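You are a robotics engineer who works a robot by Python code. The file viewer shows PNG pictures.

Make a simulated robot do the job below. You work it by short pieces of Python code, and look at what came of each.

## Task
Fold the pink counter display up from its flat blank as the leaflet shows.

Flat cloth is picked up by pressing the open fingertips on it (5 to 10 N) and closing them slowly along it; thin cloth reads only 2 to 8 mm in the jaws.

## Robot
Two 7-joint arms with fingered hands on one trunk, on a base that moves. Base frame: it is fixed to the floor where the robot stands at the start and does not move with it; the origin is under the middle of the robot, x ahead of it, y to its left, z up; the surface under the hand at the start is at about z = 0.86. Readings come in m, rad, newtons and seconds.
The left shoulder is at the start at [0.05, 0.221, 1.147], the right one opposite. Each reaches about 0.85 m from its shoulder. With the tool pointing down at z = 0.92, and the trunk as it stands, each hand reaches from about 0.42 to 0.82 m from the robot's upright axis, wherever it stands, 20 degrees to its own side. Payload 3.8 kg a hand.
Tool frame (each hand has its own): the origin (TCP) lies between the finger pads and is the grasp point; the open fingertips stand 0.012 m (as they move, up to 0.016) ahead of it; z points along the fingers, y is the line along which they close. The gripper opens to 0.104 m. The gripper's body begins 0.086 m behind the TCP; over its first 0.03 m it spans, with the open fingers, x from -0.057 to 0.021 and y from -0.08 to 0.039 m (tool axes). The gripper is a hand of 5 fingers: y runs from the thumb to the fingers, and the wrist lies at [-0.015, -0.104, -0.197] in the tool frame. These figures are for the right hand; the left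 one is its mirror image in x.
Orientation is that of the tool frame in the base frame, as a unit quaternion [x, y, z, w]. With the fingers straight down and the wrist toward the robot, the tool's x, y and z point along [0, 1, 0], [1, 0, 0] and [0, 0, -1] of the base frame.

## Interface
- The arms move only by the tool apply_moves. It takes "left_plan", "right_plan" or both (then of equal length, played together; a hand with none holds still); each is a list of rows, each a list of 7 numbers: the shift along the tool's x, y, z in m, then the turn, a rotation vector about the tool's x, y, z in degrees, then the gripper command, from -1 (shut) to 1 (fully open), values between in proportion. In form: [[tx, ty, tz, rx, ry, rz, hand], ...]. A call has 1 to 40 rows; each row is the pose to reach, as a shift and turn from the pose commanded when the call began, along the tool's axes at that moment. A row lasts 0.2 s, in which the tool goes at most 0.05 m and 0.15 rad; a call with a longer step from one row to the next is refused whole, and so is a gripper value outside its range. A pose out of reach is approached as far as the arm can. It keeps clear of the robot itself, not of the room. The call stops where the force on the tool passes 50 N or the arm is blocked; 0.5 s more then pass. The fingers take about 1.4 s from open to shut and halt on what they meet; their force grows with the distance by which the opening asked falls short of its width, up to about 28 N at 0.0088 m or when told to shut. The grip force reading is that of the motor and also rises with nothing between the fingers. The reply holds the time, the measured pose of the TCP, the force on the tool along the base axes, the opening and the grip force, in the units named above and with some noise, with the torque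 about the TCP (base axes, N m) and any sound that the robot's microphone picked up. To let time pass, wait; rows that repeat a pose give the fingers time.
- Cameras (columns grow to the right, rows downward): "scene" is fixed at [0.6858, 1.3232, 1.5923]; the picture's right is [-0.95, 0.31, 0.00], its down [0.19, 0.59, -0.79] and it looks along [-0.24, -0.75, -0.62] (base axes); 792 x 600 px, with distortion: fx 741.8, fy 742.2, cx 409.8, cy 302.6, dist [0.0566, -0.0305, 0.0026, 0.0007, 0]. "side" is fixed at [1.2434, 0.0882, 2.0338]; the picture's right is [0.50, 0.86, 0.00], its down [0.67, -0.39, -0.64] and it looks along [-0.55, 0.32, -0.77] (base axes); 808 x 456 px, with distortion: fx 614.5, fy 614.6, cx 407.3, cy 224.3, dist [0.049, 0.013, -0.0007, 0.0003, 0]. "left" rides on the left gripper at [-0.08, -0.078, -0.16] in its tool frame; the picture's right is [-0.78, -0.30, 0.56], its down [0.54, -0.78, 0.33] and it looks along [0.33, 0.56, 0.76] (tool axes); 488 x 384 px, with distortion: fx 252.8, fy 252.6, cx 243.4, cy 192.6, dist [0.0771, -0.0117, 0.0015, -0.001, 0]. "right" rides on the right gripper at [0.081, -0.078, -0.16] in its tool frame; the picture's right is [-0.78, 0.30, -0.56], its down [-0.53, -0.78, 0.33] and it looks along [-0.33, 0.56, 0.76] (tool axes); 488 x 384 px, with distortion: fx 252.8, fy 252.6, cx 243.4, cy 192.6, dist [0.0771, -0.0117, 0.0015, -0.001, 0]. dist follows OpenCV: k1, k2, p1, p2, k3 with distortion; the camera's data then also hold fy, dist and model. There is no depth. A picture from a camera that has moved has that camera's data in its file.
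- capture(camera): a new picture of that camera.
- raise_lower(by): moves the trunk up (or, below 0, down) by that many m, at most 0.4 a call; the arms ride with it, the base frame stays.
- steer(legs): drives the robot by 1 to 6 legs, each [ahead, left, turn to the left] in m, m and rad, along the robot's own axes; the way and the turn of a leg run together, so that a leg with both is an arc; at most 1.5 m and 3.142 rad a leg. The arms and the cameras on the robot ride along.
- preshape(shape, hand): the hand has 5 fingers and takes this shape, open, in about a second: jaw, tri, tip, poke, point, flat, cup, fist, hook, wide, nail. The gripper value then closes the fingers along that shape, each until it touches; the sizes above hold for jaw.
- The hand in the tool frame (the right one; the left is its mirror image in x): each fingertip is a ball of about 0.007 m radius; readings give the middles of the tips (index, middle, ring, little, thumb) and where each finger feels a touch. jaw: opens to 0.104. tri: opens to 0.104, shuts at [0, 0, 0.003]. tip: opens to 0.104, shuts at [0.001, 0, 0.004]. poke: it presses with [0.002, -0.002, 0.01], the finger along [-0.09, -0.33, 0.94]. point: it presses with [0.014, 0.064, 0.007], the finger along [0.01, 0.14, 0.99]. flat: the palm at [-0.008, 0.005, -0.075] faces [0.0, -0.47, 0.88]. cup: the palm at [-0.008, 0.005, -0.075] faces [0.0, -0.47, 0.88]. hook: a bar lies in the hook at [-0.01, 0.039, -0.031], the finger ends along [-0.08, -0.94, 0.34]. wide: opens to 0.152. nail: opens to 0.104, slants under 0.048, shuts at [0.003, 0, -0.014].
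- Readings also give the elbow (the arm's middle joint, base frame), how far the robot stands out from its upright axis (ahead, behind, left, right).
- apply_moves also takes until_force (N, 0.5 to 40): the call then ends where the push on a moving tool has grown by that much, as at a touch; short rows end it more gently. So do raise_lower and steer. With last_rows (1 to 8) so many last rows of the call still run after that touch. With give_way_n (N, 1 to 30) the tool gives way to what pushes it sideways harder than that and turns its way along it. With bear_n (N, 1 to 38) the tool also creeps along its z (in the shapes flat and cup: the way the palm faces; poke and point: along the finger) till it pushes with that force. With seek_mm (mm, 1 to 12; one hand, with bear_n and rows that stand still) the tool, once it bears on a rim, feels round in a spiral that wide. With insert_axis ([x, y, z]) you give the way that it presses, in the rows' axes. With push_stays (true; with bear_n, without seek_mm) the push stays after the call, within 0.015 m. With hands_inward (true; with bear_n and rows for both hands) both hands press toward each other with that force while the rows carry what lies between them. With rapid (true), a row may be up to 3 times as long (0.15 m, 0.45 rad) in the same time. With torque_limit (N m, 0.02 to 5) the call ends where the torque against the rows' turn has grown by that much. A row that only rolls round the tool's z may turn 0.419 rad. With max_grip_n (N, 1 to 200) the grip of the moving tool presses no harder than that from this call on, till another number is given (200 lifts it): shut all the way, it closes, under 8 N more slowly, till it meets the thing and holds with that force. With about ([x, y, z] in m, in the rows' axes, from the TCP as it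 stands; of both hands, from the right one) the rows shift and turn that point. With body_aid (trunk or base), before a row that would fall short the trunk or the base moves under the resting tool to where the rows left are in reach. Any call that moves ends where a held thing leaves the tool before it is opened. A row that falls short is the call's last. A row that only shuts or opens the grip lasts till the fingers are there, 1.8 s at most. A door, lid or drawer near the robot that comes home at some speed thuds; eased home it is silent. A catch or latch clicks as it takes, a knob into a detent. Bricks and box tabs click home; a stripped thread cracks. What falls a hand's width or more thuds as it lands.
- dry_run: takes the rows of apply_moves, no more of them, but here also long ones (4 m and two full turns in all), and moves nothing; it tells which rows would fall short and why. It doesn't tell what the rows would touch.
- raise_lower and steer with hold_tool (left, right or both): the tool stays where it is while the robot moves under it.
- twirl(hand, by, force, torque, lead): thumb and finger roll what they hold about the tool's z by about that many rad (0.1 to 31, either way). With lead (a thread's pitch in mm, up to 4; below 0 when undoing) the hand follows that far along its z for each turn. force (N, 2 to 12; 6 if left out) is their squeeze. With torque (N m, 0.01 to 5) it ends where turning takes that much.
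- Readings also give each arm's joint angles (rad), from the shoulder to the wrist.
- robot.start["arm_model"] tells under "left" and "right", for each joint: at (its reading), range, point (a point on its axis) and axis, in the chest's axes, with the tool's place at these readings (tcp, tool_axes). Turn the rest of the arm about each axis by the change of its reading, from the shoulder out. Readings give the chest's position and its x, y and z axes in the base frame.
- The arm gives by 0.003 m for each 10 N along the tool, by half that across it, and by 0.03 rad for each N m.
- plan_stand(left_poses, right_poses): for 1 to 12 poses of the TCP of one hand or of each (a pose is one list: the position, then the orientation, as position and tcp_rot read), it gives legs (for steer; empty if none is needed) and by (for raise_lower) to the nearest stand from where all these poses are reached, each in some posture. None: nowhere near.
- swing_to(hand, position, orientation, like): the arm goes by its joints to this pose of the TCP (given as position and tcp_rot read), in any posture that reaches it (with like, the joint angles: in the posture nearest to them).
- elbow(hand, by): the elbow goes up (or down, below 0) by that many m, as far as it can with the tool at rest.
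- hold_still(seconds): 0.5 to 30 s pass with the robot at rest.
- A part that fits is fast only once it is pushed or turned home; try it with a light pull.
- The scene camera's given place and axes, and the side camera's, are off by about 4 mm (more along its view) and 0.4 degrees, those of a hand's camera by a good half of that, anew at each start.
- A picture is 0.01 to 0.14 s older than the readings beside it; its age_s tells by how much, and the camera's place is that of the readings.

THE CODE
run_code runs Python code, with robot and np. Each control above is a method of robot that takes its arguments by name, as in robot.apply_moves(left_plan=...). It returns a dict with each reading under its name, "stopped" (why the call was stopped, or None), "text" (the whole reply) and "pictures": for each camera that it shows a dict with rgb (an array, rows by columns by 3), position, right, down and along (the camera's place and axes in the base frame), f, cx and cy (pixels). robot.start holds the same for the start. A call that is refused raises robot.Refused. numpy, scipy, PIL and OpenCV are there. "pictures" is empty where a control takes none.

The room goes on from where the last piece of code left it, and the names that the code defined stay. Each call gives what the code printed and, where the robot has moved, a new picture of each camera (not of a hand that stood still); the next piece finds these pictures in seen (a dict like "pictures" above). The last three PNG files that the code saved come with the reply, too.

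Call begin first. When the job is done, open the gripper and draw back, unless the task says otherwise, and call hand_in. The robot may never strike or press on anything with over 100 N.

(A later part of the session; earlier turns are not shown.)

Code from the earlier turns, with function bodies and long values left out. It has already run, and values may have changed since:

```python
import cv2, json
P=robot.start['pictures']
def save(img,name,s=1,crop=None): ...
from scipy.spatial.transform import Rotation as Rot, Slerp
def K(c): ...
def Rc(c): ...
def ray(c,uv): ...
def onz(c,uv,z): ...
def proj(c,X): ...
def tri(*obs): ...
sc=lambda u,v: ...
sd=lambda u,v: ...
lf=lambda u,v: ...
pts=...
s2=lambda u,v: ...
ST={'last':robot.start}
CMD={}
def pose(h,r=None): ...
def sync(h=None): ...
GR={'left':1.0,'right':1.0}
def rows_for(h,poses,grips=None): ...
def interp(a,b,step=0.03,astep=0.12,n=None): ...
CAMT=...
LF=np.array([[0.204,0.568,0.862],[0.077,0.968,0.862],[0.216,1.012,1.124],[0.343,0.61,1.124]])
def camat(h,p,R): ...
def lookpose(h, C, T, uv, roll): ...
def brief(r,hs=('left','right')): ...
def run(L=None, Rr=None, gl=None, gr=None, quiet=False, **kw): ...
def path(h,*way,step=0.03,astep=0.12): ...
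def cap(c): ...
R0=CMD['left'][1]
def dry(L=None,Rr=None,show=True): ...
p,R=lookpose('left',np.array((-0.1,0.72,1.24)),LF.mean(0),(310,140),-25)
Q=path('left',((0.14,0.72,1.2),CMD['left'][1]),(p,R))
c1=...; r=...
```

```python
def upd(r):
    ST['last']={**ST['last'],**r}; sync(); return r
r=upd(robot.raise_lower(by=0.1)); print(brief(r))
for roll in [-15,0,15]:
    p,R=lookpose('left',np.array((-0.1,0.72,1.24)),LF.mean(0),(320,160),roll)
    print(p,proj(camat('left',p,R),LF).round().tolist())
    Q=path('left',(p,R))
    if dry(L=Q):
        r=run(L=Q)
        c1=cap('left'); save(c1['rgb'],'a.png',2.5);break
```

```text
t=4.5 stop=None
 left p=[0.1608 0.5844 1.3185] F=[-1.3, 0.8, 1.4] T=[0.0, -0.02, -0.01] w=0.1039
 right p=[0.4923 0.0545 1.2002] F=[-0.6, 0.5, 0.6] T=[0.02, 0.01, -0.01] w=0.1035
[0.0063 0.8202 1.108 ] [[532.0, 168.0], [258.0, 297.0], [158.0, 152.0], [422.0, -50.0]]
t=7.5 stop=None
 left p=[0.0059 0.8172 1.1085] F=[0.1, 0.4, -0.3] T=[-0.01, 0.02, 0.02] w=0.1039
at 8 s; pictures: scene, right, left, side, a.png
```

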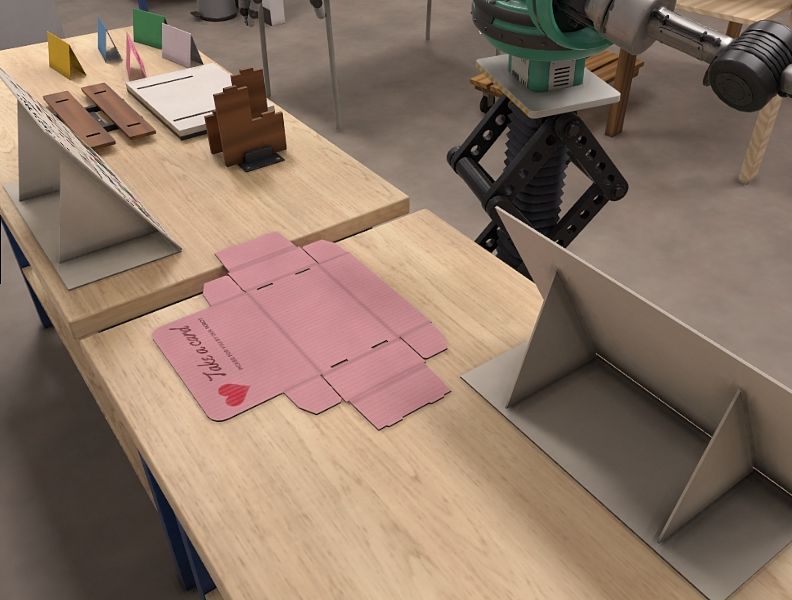

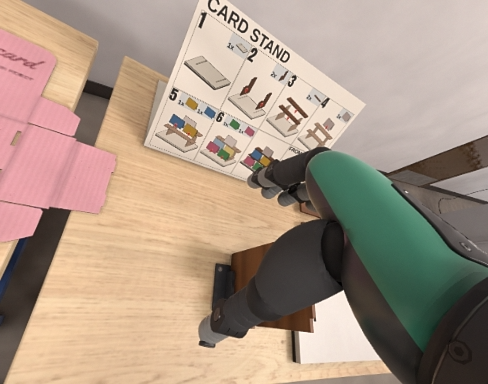

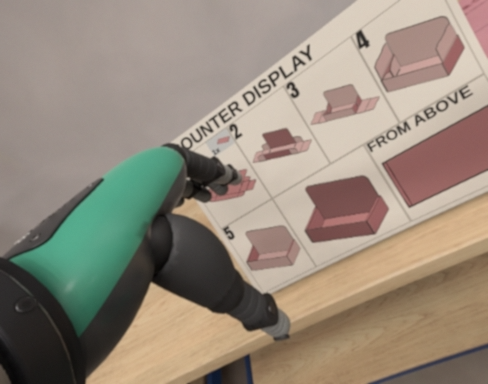

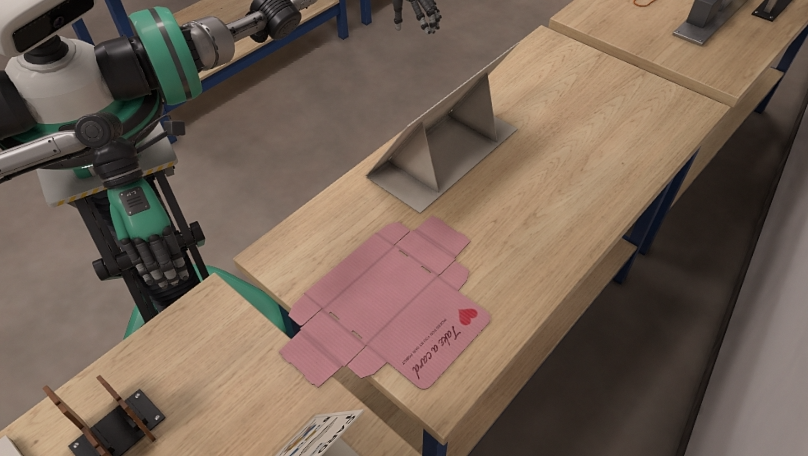

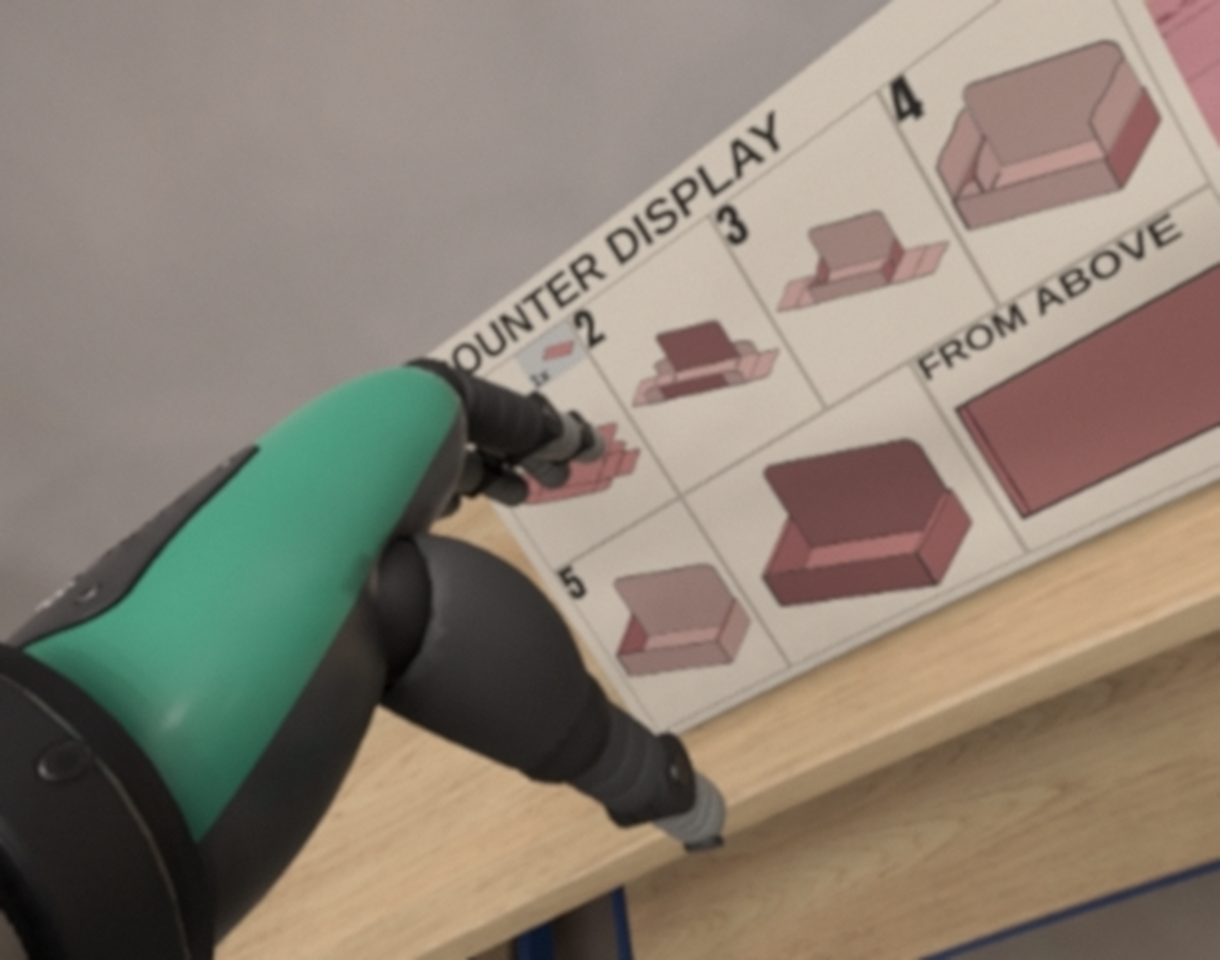

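```python
def rect(c,O,ex,ey,w,h,res=0.0004):
    xs=np.arange(0,w,res);ys=np.arange(0,h,res)
    X=O[None,None]+xs[None,:,None]*ex+ys[:,None,None]*ey
    Y=(X.reshape(-1,3)-c['position'])@Rc(c).T
    x=Y[:,0]/Y[:,2];y=Y[:,1]/Y[:,2];k1,k2,p1,p2,k3=c['dist'];r2=x*x+y*y
    f=1+k1*r2+k2*r2**2
    u=(x*f+2*p1*x*y+p2*(r2+2*x*x))*c['f']+c['cx'];v=(y*f+p1*(r2+2*y*y)+2*p2*x*y)*c['fy']+c['cy']
    u[(r2>2.2)|(Y[:,2]<0)]=-10
    return cv2.remap(np.asarray(c['rgb']).astype(np.uint8),u.reshape(len(ys),-1).astype(np.float32),v.reshape(len(ys),-1).astype(np.float32),cv2.INTER_CUBIC)
lex=(LF[3]-LF[2]);lex/=np.linalg.norm(lex);ley=LF[1]-LF[2];ley/=np.linalg.norm(ley)
save(rect(c1,LF[2],lex,ley,0.42,0.3),'a.png')
ims=[]
for C,T,name in [((0.0,0.78,1.2),(0.2,0.86,1.0),'b.png'),((0.04,0.66,1.2),(0.25,0.72,1.02),'c.png')]:
    p,R=lookpose('left',np.array(C),T,(330,130),-15)
    nrm=np.array([-0.83,-0.262,0.487])
    tips=p+R.apply(np.array(ST['last']['left_fingertips']))
    print(p,(tips-LF[0])@nrm)
    Q=path('left',(p,R))
    if ((tips-LF[0])@nrm).min()>0.05 and dry(L=Q):
        r=run(L=Q); c2=cap('left'); save(rect(c2,LF[2],lex,ley,0.42,0.3),name)
```

```text
[0.0623 0.9047 1.061 ] [0.0795 0.0808 0.0839 0.1001 0.1698]
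DRY: left hand would fall short: row 3, 4 (row 3: joint 1 at its end (1 is at the shoulder); short by 0.023 m and 0.052 rad; no clear posture reaches the last pose from here; it does with the base 0.0 m ahead and 0.1 to the left; it does with the tool turned by [0.471, 0.192, 0.105] rad about the base axes; with body_aid the robot looks for a place from which the rows are in reach)
left fingertips at the last pose, as now bent (base frame): [[0.117, 0.921, 1.069], [0.112, 0.937, 1.069], [0.105, 0.952, 1.074], [0.094, 0.962, 1.093], [0.009, 0.881, 1.049]]
[0.1185 0.7757 1.0614] [0.0692 0.0692 0.0713 0.0872 0.1551]
t=9.6 stop=None
 left p=[0.1187 0.7733 1.0627] F=[0.3, -0.1, -1.1] T=[-0.02, 0.03, 0.01] w=0.1039
at 10 s; pictures: scene, left, side, a.png, c.png
```

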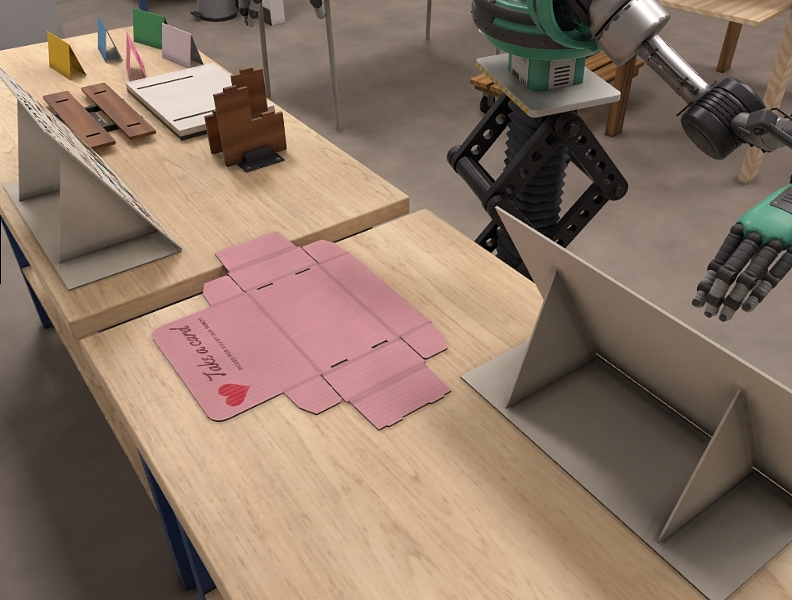

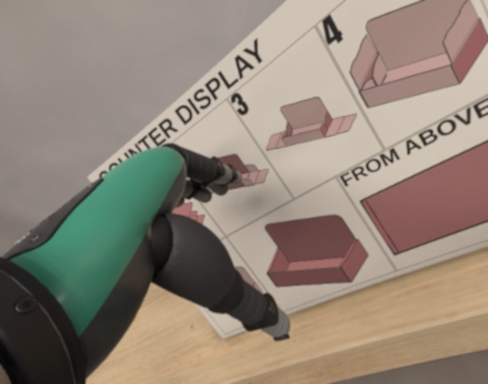

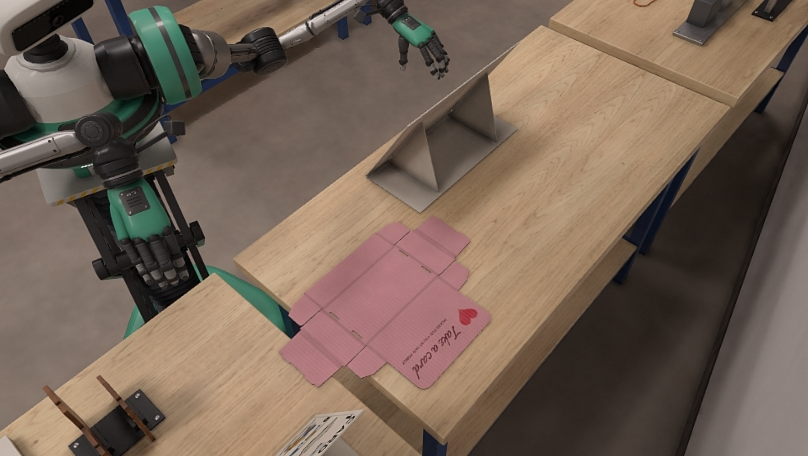

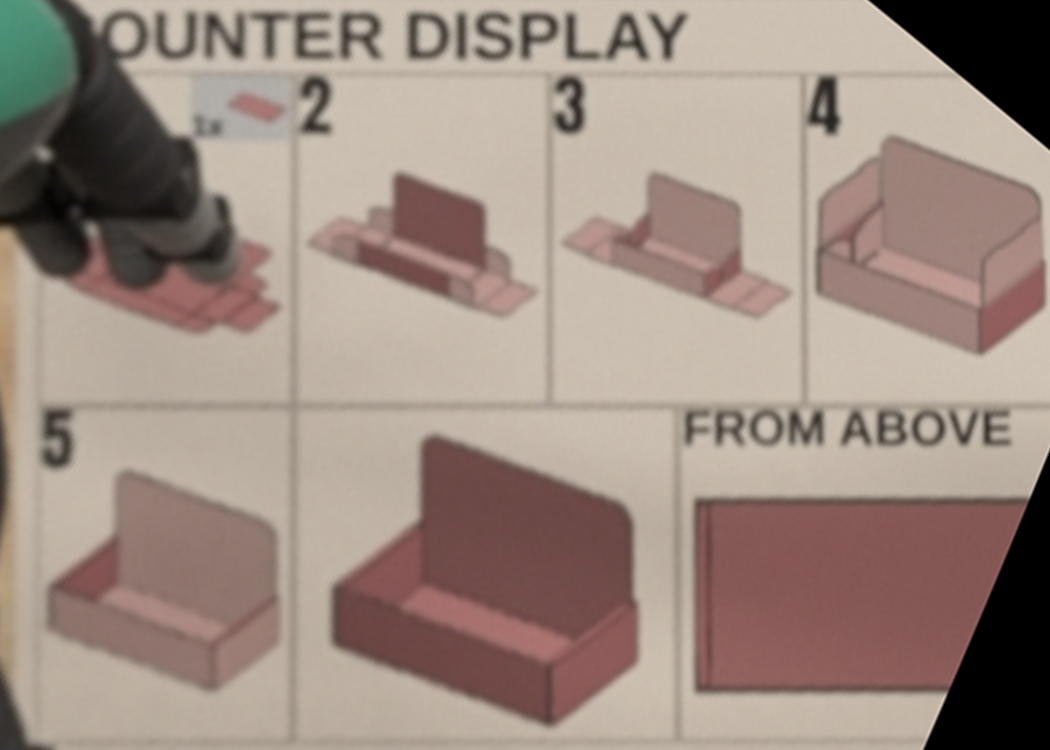

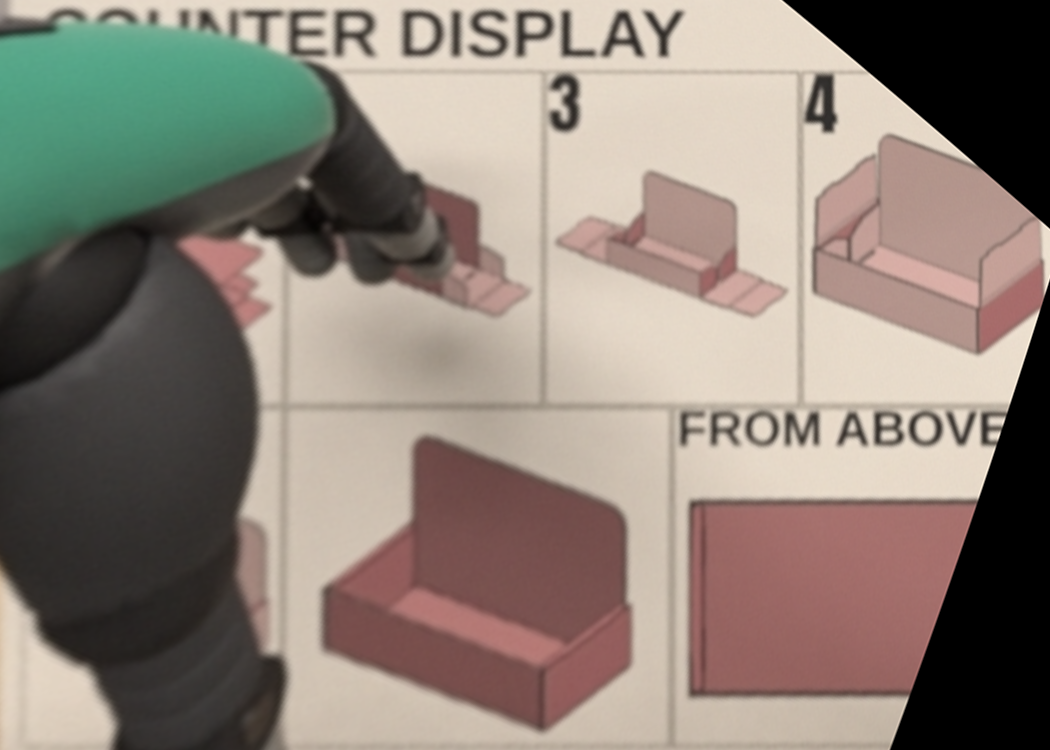

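```python
DOWN=Rot.from_quat([.70711,.70711,0,0])
def Rz(d): return Rot.from_euler('z',d,degrees=True)
Q=path('left',((0.05,0.72,1.15),CMD['left'][1]),((0.1,0.62,1.22),Rz(20)*DOWN),((0.25,0.42,1.22),Rz(-40)*DOWN))
if dry(L=Q): r=run(L=Q)
else:
    Q=path('left',((0.05,0.72,1.15),CMD['left'][1]),((0.1,0.62,1.22),Rz(20)*DOWN),((0.3,0.42,1.22),Rz(0)*DOWN))
    if dry(L=Q): r=run(L=Q)
save(cap('side')['rgb'],'a.png',3,(0,130,340,456))
for z in (0.2,0.3):
    print([onz(P['side'],uv,z).round(3).tolist() for uv in [(125,335),(138,305),(208,266),(250,285),(280,310),(288,332)]])
```

```text
t=14.5 stop=None
 left p=[0.2502 0.4193 1.2203] F=[-0.6, 0.7, -0.6] T=[-0.01, 0.0, -0.04] w=0.1039
[[-0.13, -0.203, 0.2], [-0.226, -0.136, 0.2], [-0.266, 0.124, 0.2], [-0.11, 0.226, 0.2], [0.041, 0.278, 0.2], [0.135, 0.267, 0.2]]
[[-0.055, -0.187, 0.3], [-0.146, -0.124, 0.3], [-0.183, 0.122, 0.3], [-0.036, 0.218, 0.3], [0.106, 0.267, 0.3], [0.195, 0.258, 0.3]]
at 15 s; pictures: scene, left, side, a.png
```

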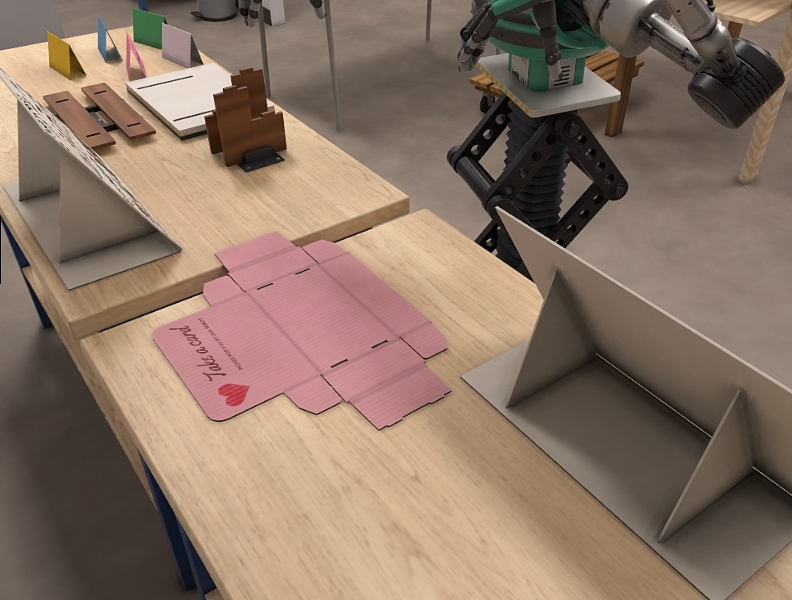

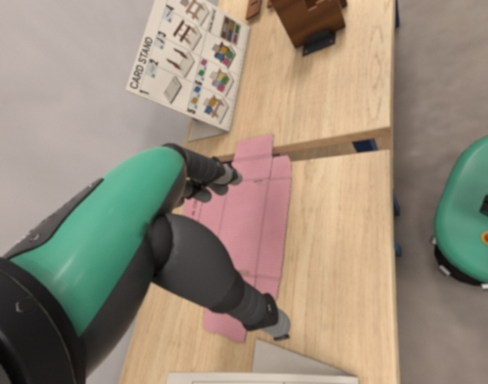

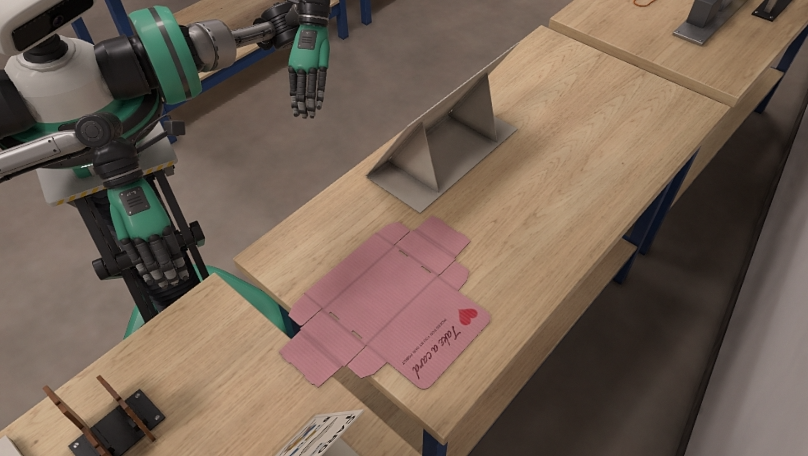

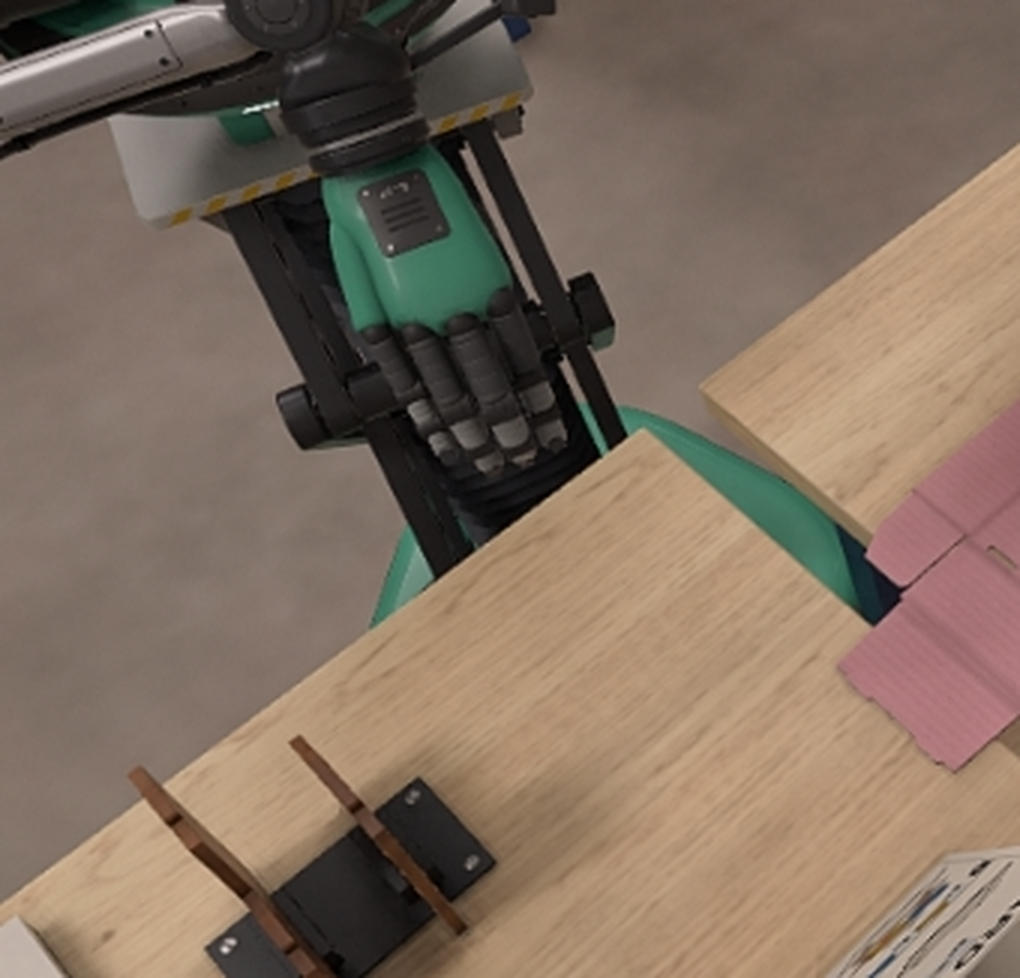

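```python
TH=np.radians(18.3)
nv=np.array([np.cos(TH),np.sin(TH),0]);uv_=np.array([-np.sin(TH),np.cos(TH),0])
def tb(X): X=np.asarray(X); return np.array([X@nv,X@uv_,X[2]])
c=seen['left']
for z in (0.1,0.2,0.3): print(z,[tb(onz(c,uv,z)).round(3).tolist() for uv in [(436,215),(450,170),(470,145),(437,255),(470,283)]])
print('legs',[tb(onz(c,uv,0)).round(3).tolist() for uv in [(400,208),(401,250),(399,22)]])
print('edge',[tb(onz(c,uv,0.86)).round(3).tolist() for uv in [(389,150),(399,380),(390,128),(395,10),(190,146),(186,165)]])
print('holder',tri((P['scene'],(263,68)),(P['side'],(98,376)))[0], tb(onz(P['side'],(165,417),0.865)),tb(onz(P['side'],(139,390),0.865)))
print('leaflet2',tb(onz(P['scene'],(181,250),0.862)),tb(onz(P['scene'],(68,289),0.862)), tb(onz(P['side'],(362,411),1.124)))
print('leaflet',[tb(x) for x in LF])
print('blank',[ (k,tb(tri((P['scene'],sc(*a)),(P['side'],sd(*b)))[0]).round(3).tolist()) for k,(a,b,c_) in pts.items()])
```

```text
0.1 [[0.244, -0.012, 0.1], [0.19, -0.207, 0.1], [0.124, -0.311, 0.1], [0.251, 0.148, 0.1], [0.169, 0.236, 0.1]]
0.2 [[0.245, 0.015, 0.2], [0.195, -0.164, 0.2], [0.134, -0.26, 0.2], [0.252, 0.164, 0.2], [0.176, 0.245, 0.2]]
0.3 [[0.246, 0.043, 0.3], [0.201, -0.121, 0.3], [0.145, -0.209, 0.3], [0.252, 0.179, 0.3], [0.183, 0.253, 0.3]]
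legs [[0.372, -0.073, 0.0], [0.374, 0.125, 0.0], [0.37, -1.234, 0.0]]
edge [[0.316, 0.067, 0.86], [0.313, 0.45, 0.86], [0.315, 0.017, 0.86], [0.308, -0.292, 0.86], [0.925, -0.051, 0.86], [0.922, 0.024, 0.86]]
holder [ 0.5309 -0.1338  1.0383] [ 0.5358 -0.2568  0.865 ] [ 0.4496 -0.2584  0.865 ]
leaflet2 [ 0.7479 -0.0665  0.862 ] [ 0.9386 -0.067   0.862 ] [ 0.9025 -0.0657  1.124 ]
leaflet [array([0.372 , 0.4752, 0.862 ]), array([0.3771, 0.8949, 0.862 ]), array([0.5228, 0.893 , 1.124 ]), array([0.5172, 0.4715, 1.124 ])]
blank [('base FL', [0.581, 0.352, 0.865]), ('base BL', [0.718, 0.353, 0.864]), ('base FR', [0.58, 0.114, 0.864]), ('base BR', [0.717, 0.113, 0.865]), ('front L', [0.521, 0.351, 0.862]), ('front R', [0.52, 0.116, 0.863]), ('L end F', [0.589, 0.484, 0.862]), ('L end B', [0.71, 0.484, 0.862]), ('R end F', [0.589, -0.019, 0.862]), ('R end B', [0.71, -0.02, 0.862]), ('earBL root', [0.777, 0.351, 0.863]), ('earBR root', [0.776, 0.113, 0.864])]
at 15 s; pictures: none, as the robot has not moved
```

```python
r=upd(robot.steer(legs=[[0,0,0.3224],[0.01,0.18,0]])); print(r['text'])
```

```text
clock: 17.8
left_position: [0.0545, 0.6536, 1.2203]
left_tcp_rot: [0.827, 0.563, 0.001, 0.001]
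left_wrist_force: [-0.7, 0.8, 0.9]
left_torque: [0.02, 0.02, 0.0]
left_grip_width: 0.1039
left_gripper_force: 0.0
left_shape: jaw
left_fingertips: [[-0.0062, 0.0581, 0.0027], [0.0108, 0.0581, 0.0038], [0.0276, 0.0594, 0.0004], [0.043, 0.0568, -0.0192], [-0.0002, -0.0585, 0.0017]]
left_joint angles: [-0.813, 1.115, 1.649, 2.11, 2.032, -1.768, -0.412]
left_elbow: [-0.2611, 0.6306, 1.1902]
right_position: [0.4017, 0.3852, 1.2023]
right_tcp_rot: [0.583, 0.812, -0.001, 0.002]
right_wrist_force: [0.3, 0.9, 0.7]
right_torque: [0.02, 0.0, -0.01]
right_grip_width: 0.1035
right_gripper_force: 0.0
right_shape: jaw
right_fingertips: [[0.0062, 0.0579, 0.0038], [-0.0107, 0.0592, 0.0035], [-0.0279, 0.0592, -0.0007], [-0.0427, 0.0569, -0.0187], [0.0001, -0.0582, 0.0022]]
right_joint angles: [1.892, 0.267, -1.447, 1.609, -1.927, 1.606, -1.831]
right_elbow: [0.3231, 0.0189, 1.3358]
trunk travel left (down, up): [-0.324, 0.132]
robot x, y, heading: [-0.0477, 0.1744, 0.323]
stands out: [0.57, 0.342, 0.553, 0.361]
chest position: [-0.0636, 0.1715, 1.2529]
chest axes: [[0.947, 0.3176, -0.0478], [-0.318, 0.9481, -0.0014], [0.0449, 0.0166, 0.9989]]
at 18 s; pictures: scene, right, left, side
```

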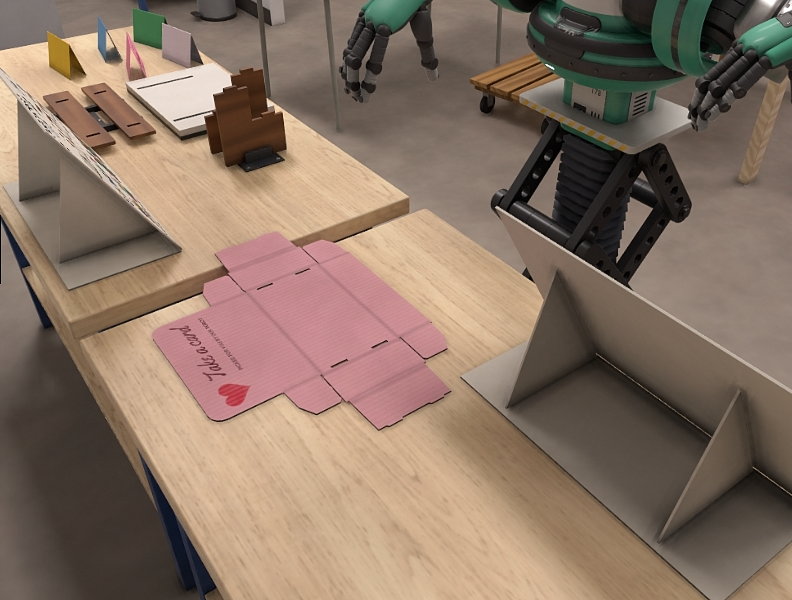

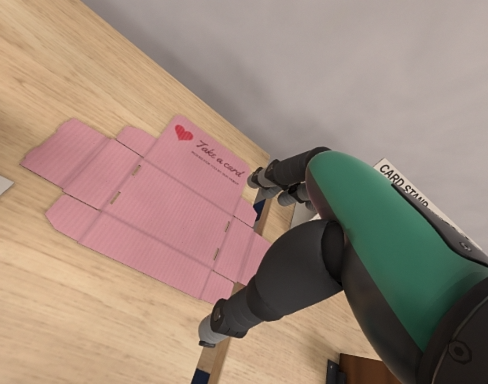

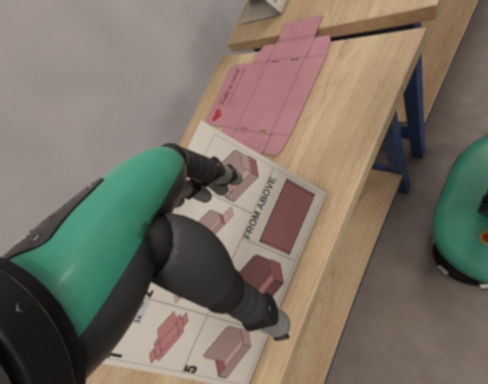

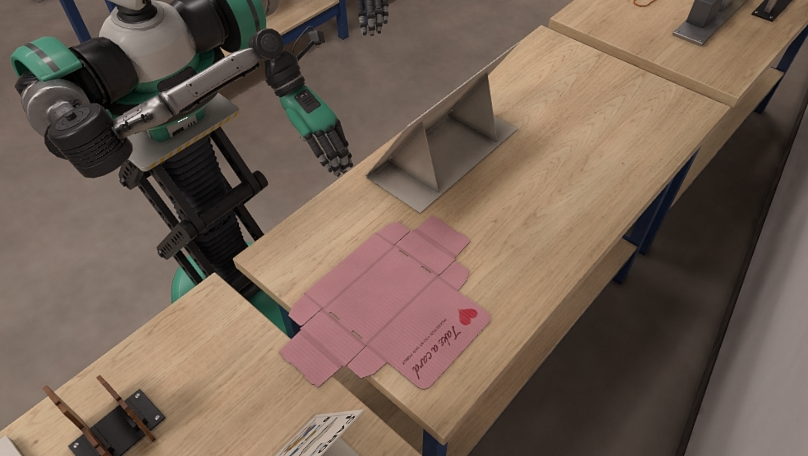

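```python
TT=Rz(-18.3)
def pose(h,r=None):
    r=r or ST['last']
    return TT.apply(np.array(r[h+'_position'],float)),TT*Rot.from_quat(r[h+'_tcp_rot'])
def tcam(c):
    c=dict(c)
    for k in ('position','right','down','along'): c[k]=TT.apply(np.array(c[k],float))
    return c
CORR={}
def fixcam(name,c):
    c=tcam(c)
    if name in CORR:
        dr,dt=CORR[name]; M=Rc(c)
        c['position']=c['position']+M.T@dt
        M=Rot.from_rotvec(dr).as_matrix()@M; c['right'],c['down'],c['along']=M
    return c
def cap(n):
    r=robot.capture(camera=n); return fixcam(n,r['pictures'][n])
def force(h,r=None):
    r=r or ST['last']; return TT.apply(np.array(r[h+'_wrist_force'],float))
def tips(h,r=None):
    r=r or ST['last']; p,R=pose(h,r); return p+R.apply(np.array(r[h+'_fingertips']))
def elb(h): return TT.apply(np.array(ST['last'][h+'_elbow']))
def brief(r,hs=('left','right')):
    s='t=%.1f stop=%s'%(r['clock'],r['stopped'])
    for h in hs:
        if h+'_position' in r:
            s+='\n %s p=%s F=%s w=%s elbow=%s'%(h,pose(h,r)[0],force(h,r).round(1),r[h+'_grip_width'],elb(h).round(2))
    ex=[l for l in r['text'].split('\n') if any(w in l.lower() for w in ('sound','touch','click','reach','heard','mean','thud','feel'))]
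    return s+''.join('\n  | '+l[:300] for l in ex)
sync()
print(CMD['left'][0],CMD['right'][0])
Q=path('right',((0.5,0.2,1.12),DOWN))
run(Rr=Q)
r=upd(robot.preshape(shape='nail',hand='right')); print(r['right_fingertips'],r['right_grip_width'])
NT={}
for g in (0.5,0.0,-0.2,-0.4,-0.6,-0.8,-1.0):
    r=run(Rr=[CMD['right']]*2,gr=g,quiet=True); NT[g]=np.array(r['right_fingertips']); print(g,r['right_grip_width'],r['right_fingertips'])
    if g in (0.0,-0.4,-1.0): 
        globals()['im%d'%int(-g*10)]=(cap('right'),cap('scene'))
save(np.hstack([x[0]['rgb'][100:384,150:400] for x in (im0,im4,im10)]),'a.png',2)
save(np.hstack([x[1]['rgb'][0:220,280:480] for x in (im0,im4,im10)]),'b.png',2.6)
```

```text
[0.257  0.6034 1.2203] [0.5023 0.2396 1.2023]
t=19.1 stop=None
 right p=[0.5008 0.2003 1.1186] F=[0.1 0.7 0.9] w=0.1038 elbow=[ 0.31 -0.13  1.29]
[[0.0005, 0.0586, 0.0023], [-0.009, -0.0036, -0.0432], [-0.0248, -0.0068, -0.052], [-0.0361, -0.008, -0.0538], [0.0001, -0.0582, 0.0022]] 0.0978
0.5 0.0728 [[0.0003, 0.0461, 0.0039], [-0.0086, -0.0042, -0.0469], [-0.0242, -0.0066, -0.0549], [-0.0359, -0.0082, -0.0618], [-0.0005, -0.0467, 0.0023]]
0.0 0.0518 [[0.0, 0.0332, -0.0111], [-0.0086, -0.0042, -0.0469], [-0.0246, -0.0072, -0.0565], [-0.0357, -0.0087, -0.0617], [0.0015, -0.0337, -0.0122]]
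-0.2 0.0422 [[0.0023, 0.0278, -0.0138], [-0.0086, -0.0042, -0.0469], [-0.0248, -0.0068, -0.0551], [-0.0357, -0.0087, -0.0617], [0.0018, -0.0283, -0.0153]]
-0.4 0.0319 [[0.0016, 0.0238, -0.014], [-0.0086, -0.0042, -0.0469], [-0.0246, -0.0075, -0.0563], [-0.0357, -0.0087, -0.0617], [0.0027, -0.0245, -0.0149]]
-0.6 0.0209 [[0.0027, 0.0182, -0.0142], [-0.0086, -0.0042, -0.0469], [-0.0245, -0.0067, -0.0553], [-0.0363, -0.0082, -0.0618], [0.0029, -0.0183, -0.0153]]
-0.8 0.0112 [[0.0023, 0.0132, -0.0136], [-0.0086, -0.0042, -0.0469], [-0.0245, -0.0067, -0.0553], [-0.0363, -0.0082, -0.0618], [0.0026, -0.0128, -0.0155]]
-1.0 0.0 [[0.0037, 0.0037, -0.0135], [-0.0087, -0.0042, -0.0505], [-0.0241, -0.007, -0.0576], [-0.0362, -0.0077, -0.0646], [0.0032, -0.006, -0.0142]]
at 29 s; pictures: scene, right, side, a.png, b.png
```

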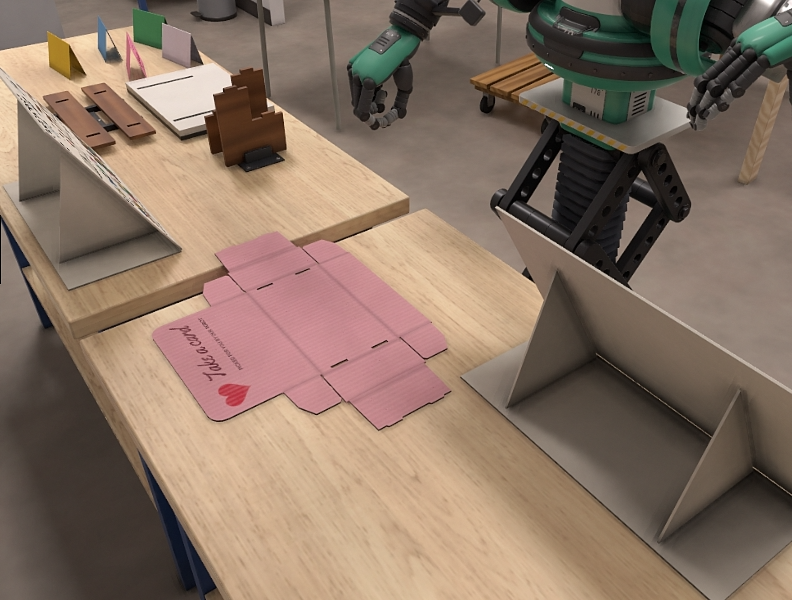

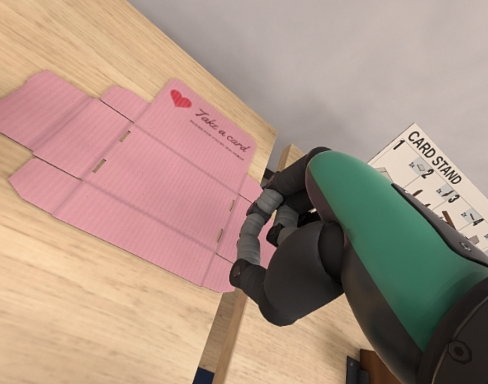

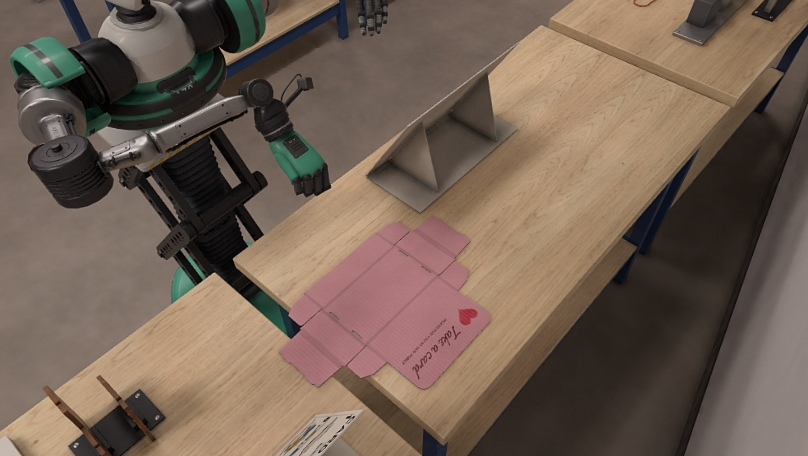

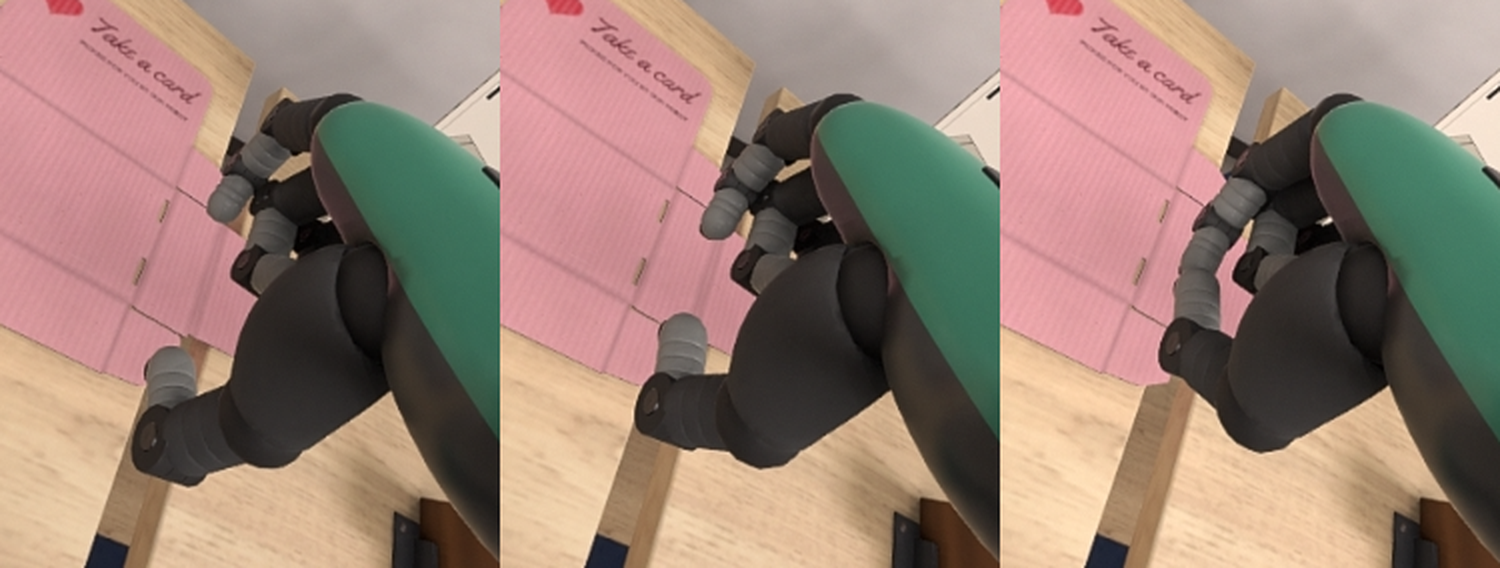

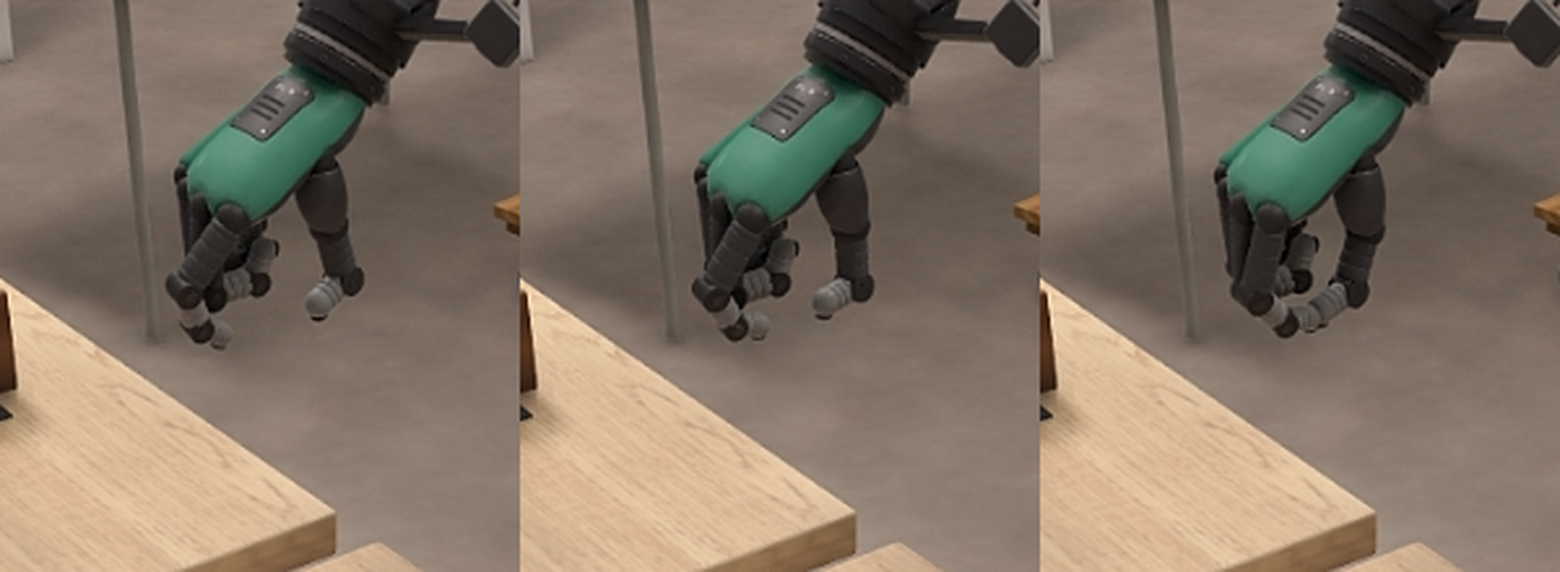

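```python
run(Rr=[CMD['right']]*2,gr=-0.1,quiet=True)
SV=[]
for p,yaw in [((0.55,0.14,1.02),0),((0.62,0.22,0.98),0),((0.64,0.02,0.98),0),((0.68,0.16,1.02),35)]:
    Q=path('right',(p,Rz(yaw)*DOWN))
    if dry(Rr=Q):
        run(Rr=Q+[Q[-1]]); SV.append(cap('right'))
def top(c,z=0.862,x0=0.48,x1=0.92,y0=-0.06,y1=0.52,res=0.0005):
    return rect(c,np.array([x1,y1,z]),np.array([0,-1.,0]),np.array([-1.,0,0]),y1-y0,x1-x0,res)
for c,n in zip(SV[1:],'abc'): save(top(c),n+'.png')
```

```text
t=32.5 stop=None
 right p=[0.5482 0.1394 1.0201] F=[-0.1 -0.2  0.8] w=0.0449 elbow=[ 0.3  -0.17  1.25]
t=34.0 stop=None
 right p=[0.6195 0.2195 0.9813] F=[-0.5 -0.3  0.2] w=0.0449 elbow=[ 0.33 -0.06  1.23]
t=36.0 stop=None
 right p=[0.6406 0.0198 0.9808] F=[-0.3  0.9  0.5] w=0.0449 elbow=[ 0.28 -0.2   1.23]
DRY: right hand would fall short: row 6 (row 6: joint 7 at its end (1 is at the shoulder); short by 0.011 m and 0.035 rad; another posture of the arm reaches the last pose; with body_aid the robot looks for a place from which the rows are in reach)
right fingertips at the last pose, as now bent (base frame): [[0.612, 0.39, 1.035], [0.599, 0.358, 1.068], [0.611, 0.345, 1.076], [0.619, 0.337, 1.083], [0.576, 0.341, 1.035]]
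at 36 s; pictures: scene, right, side, a.png, b.png
```

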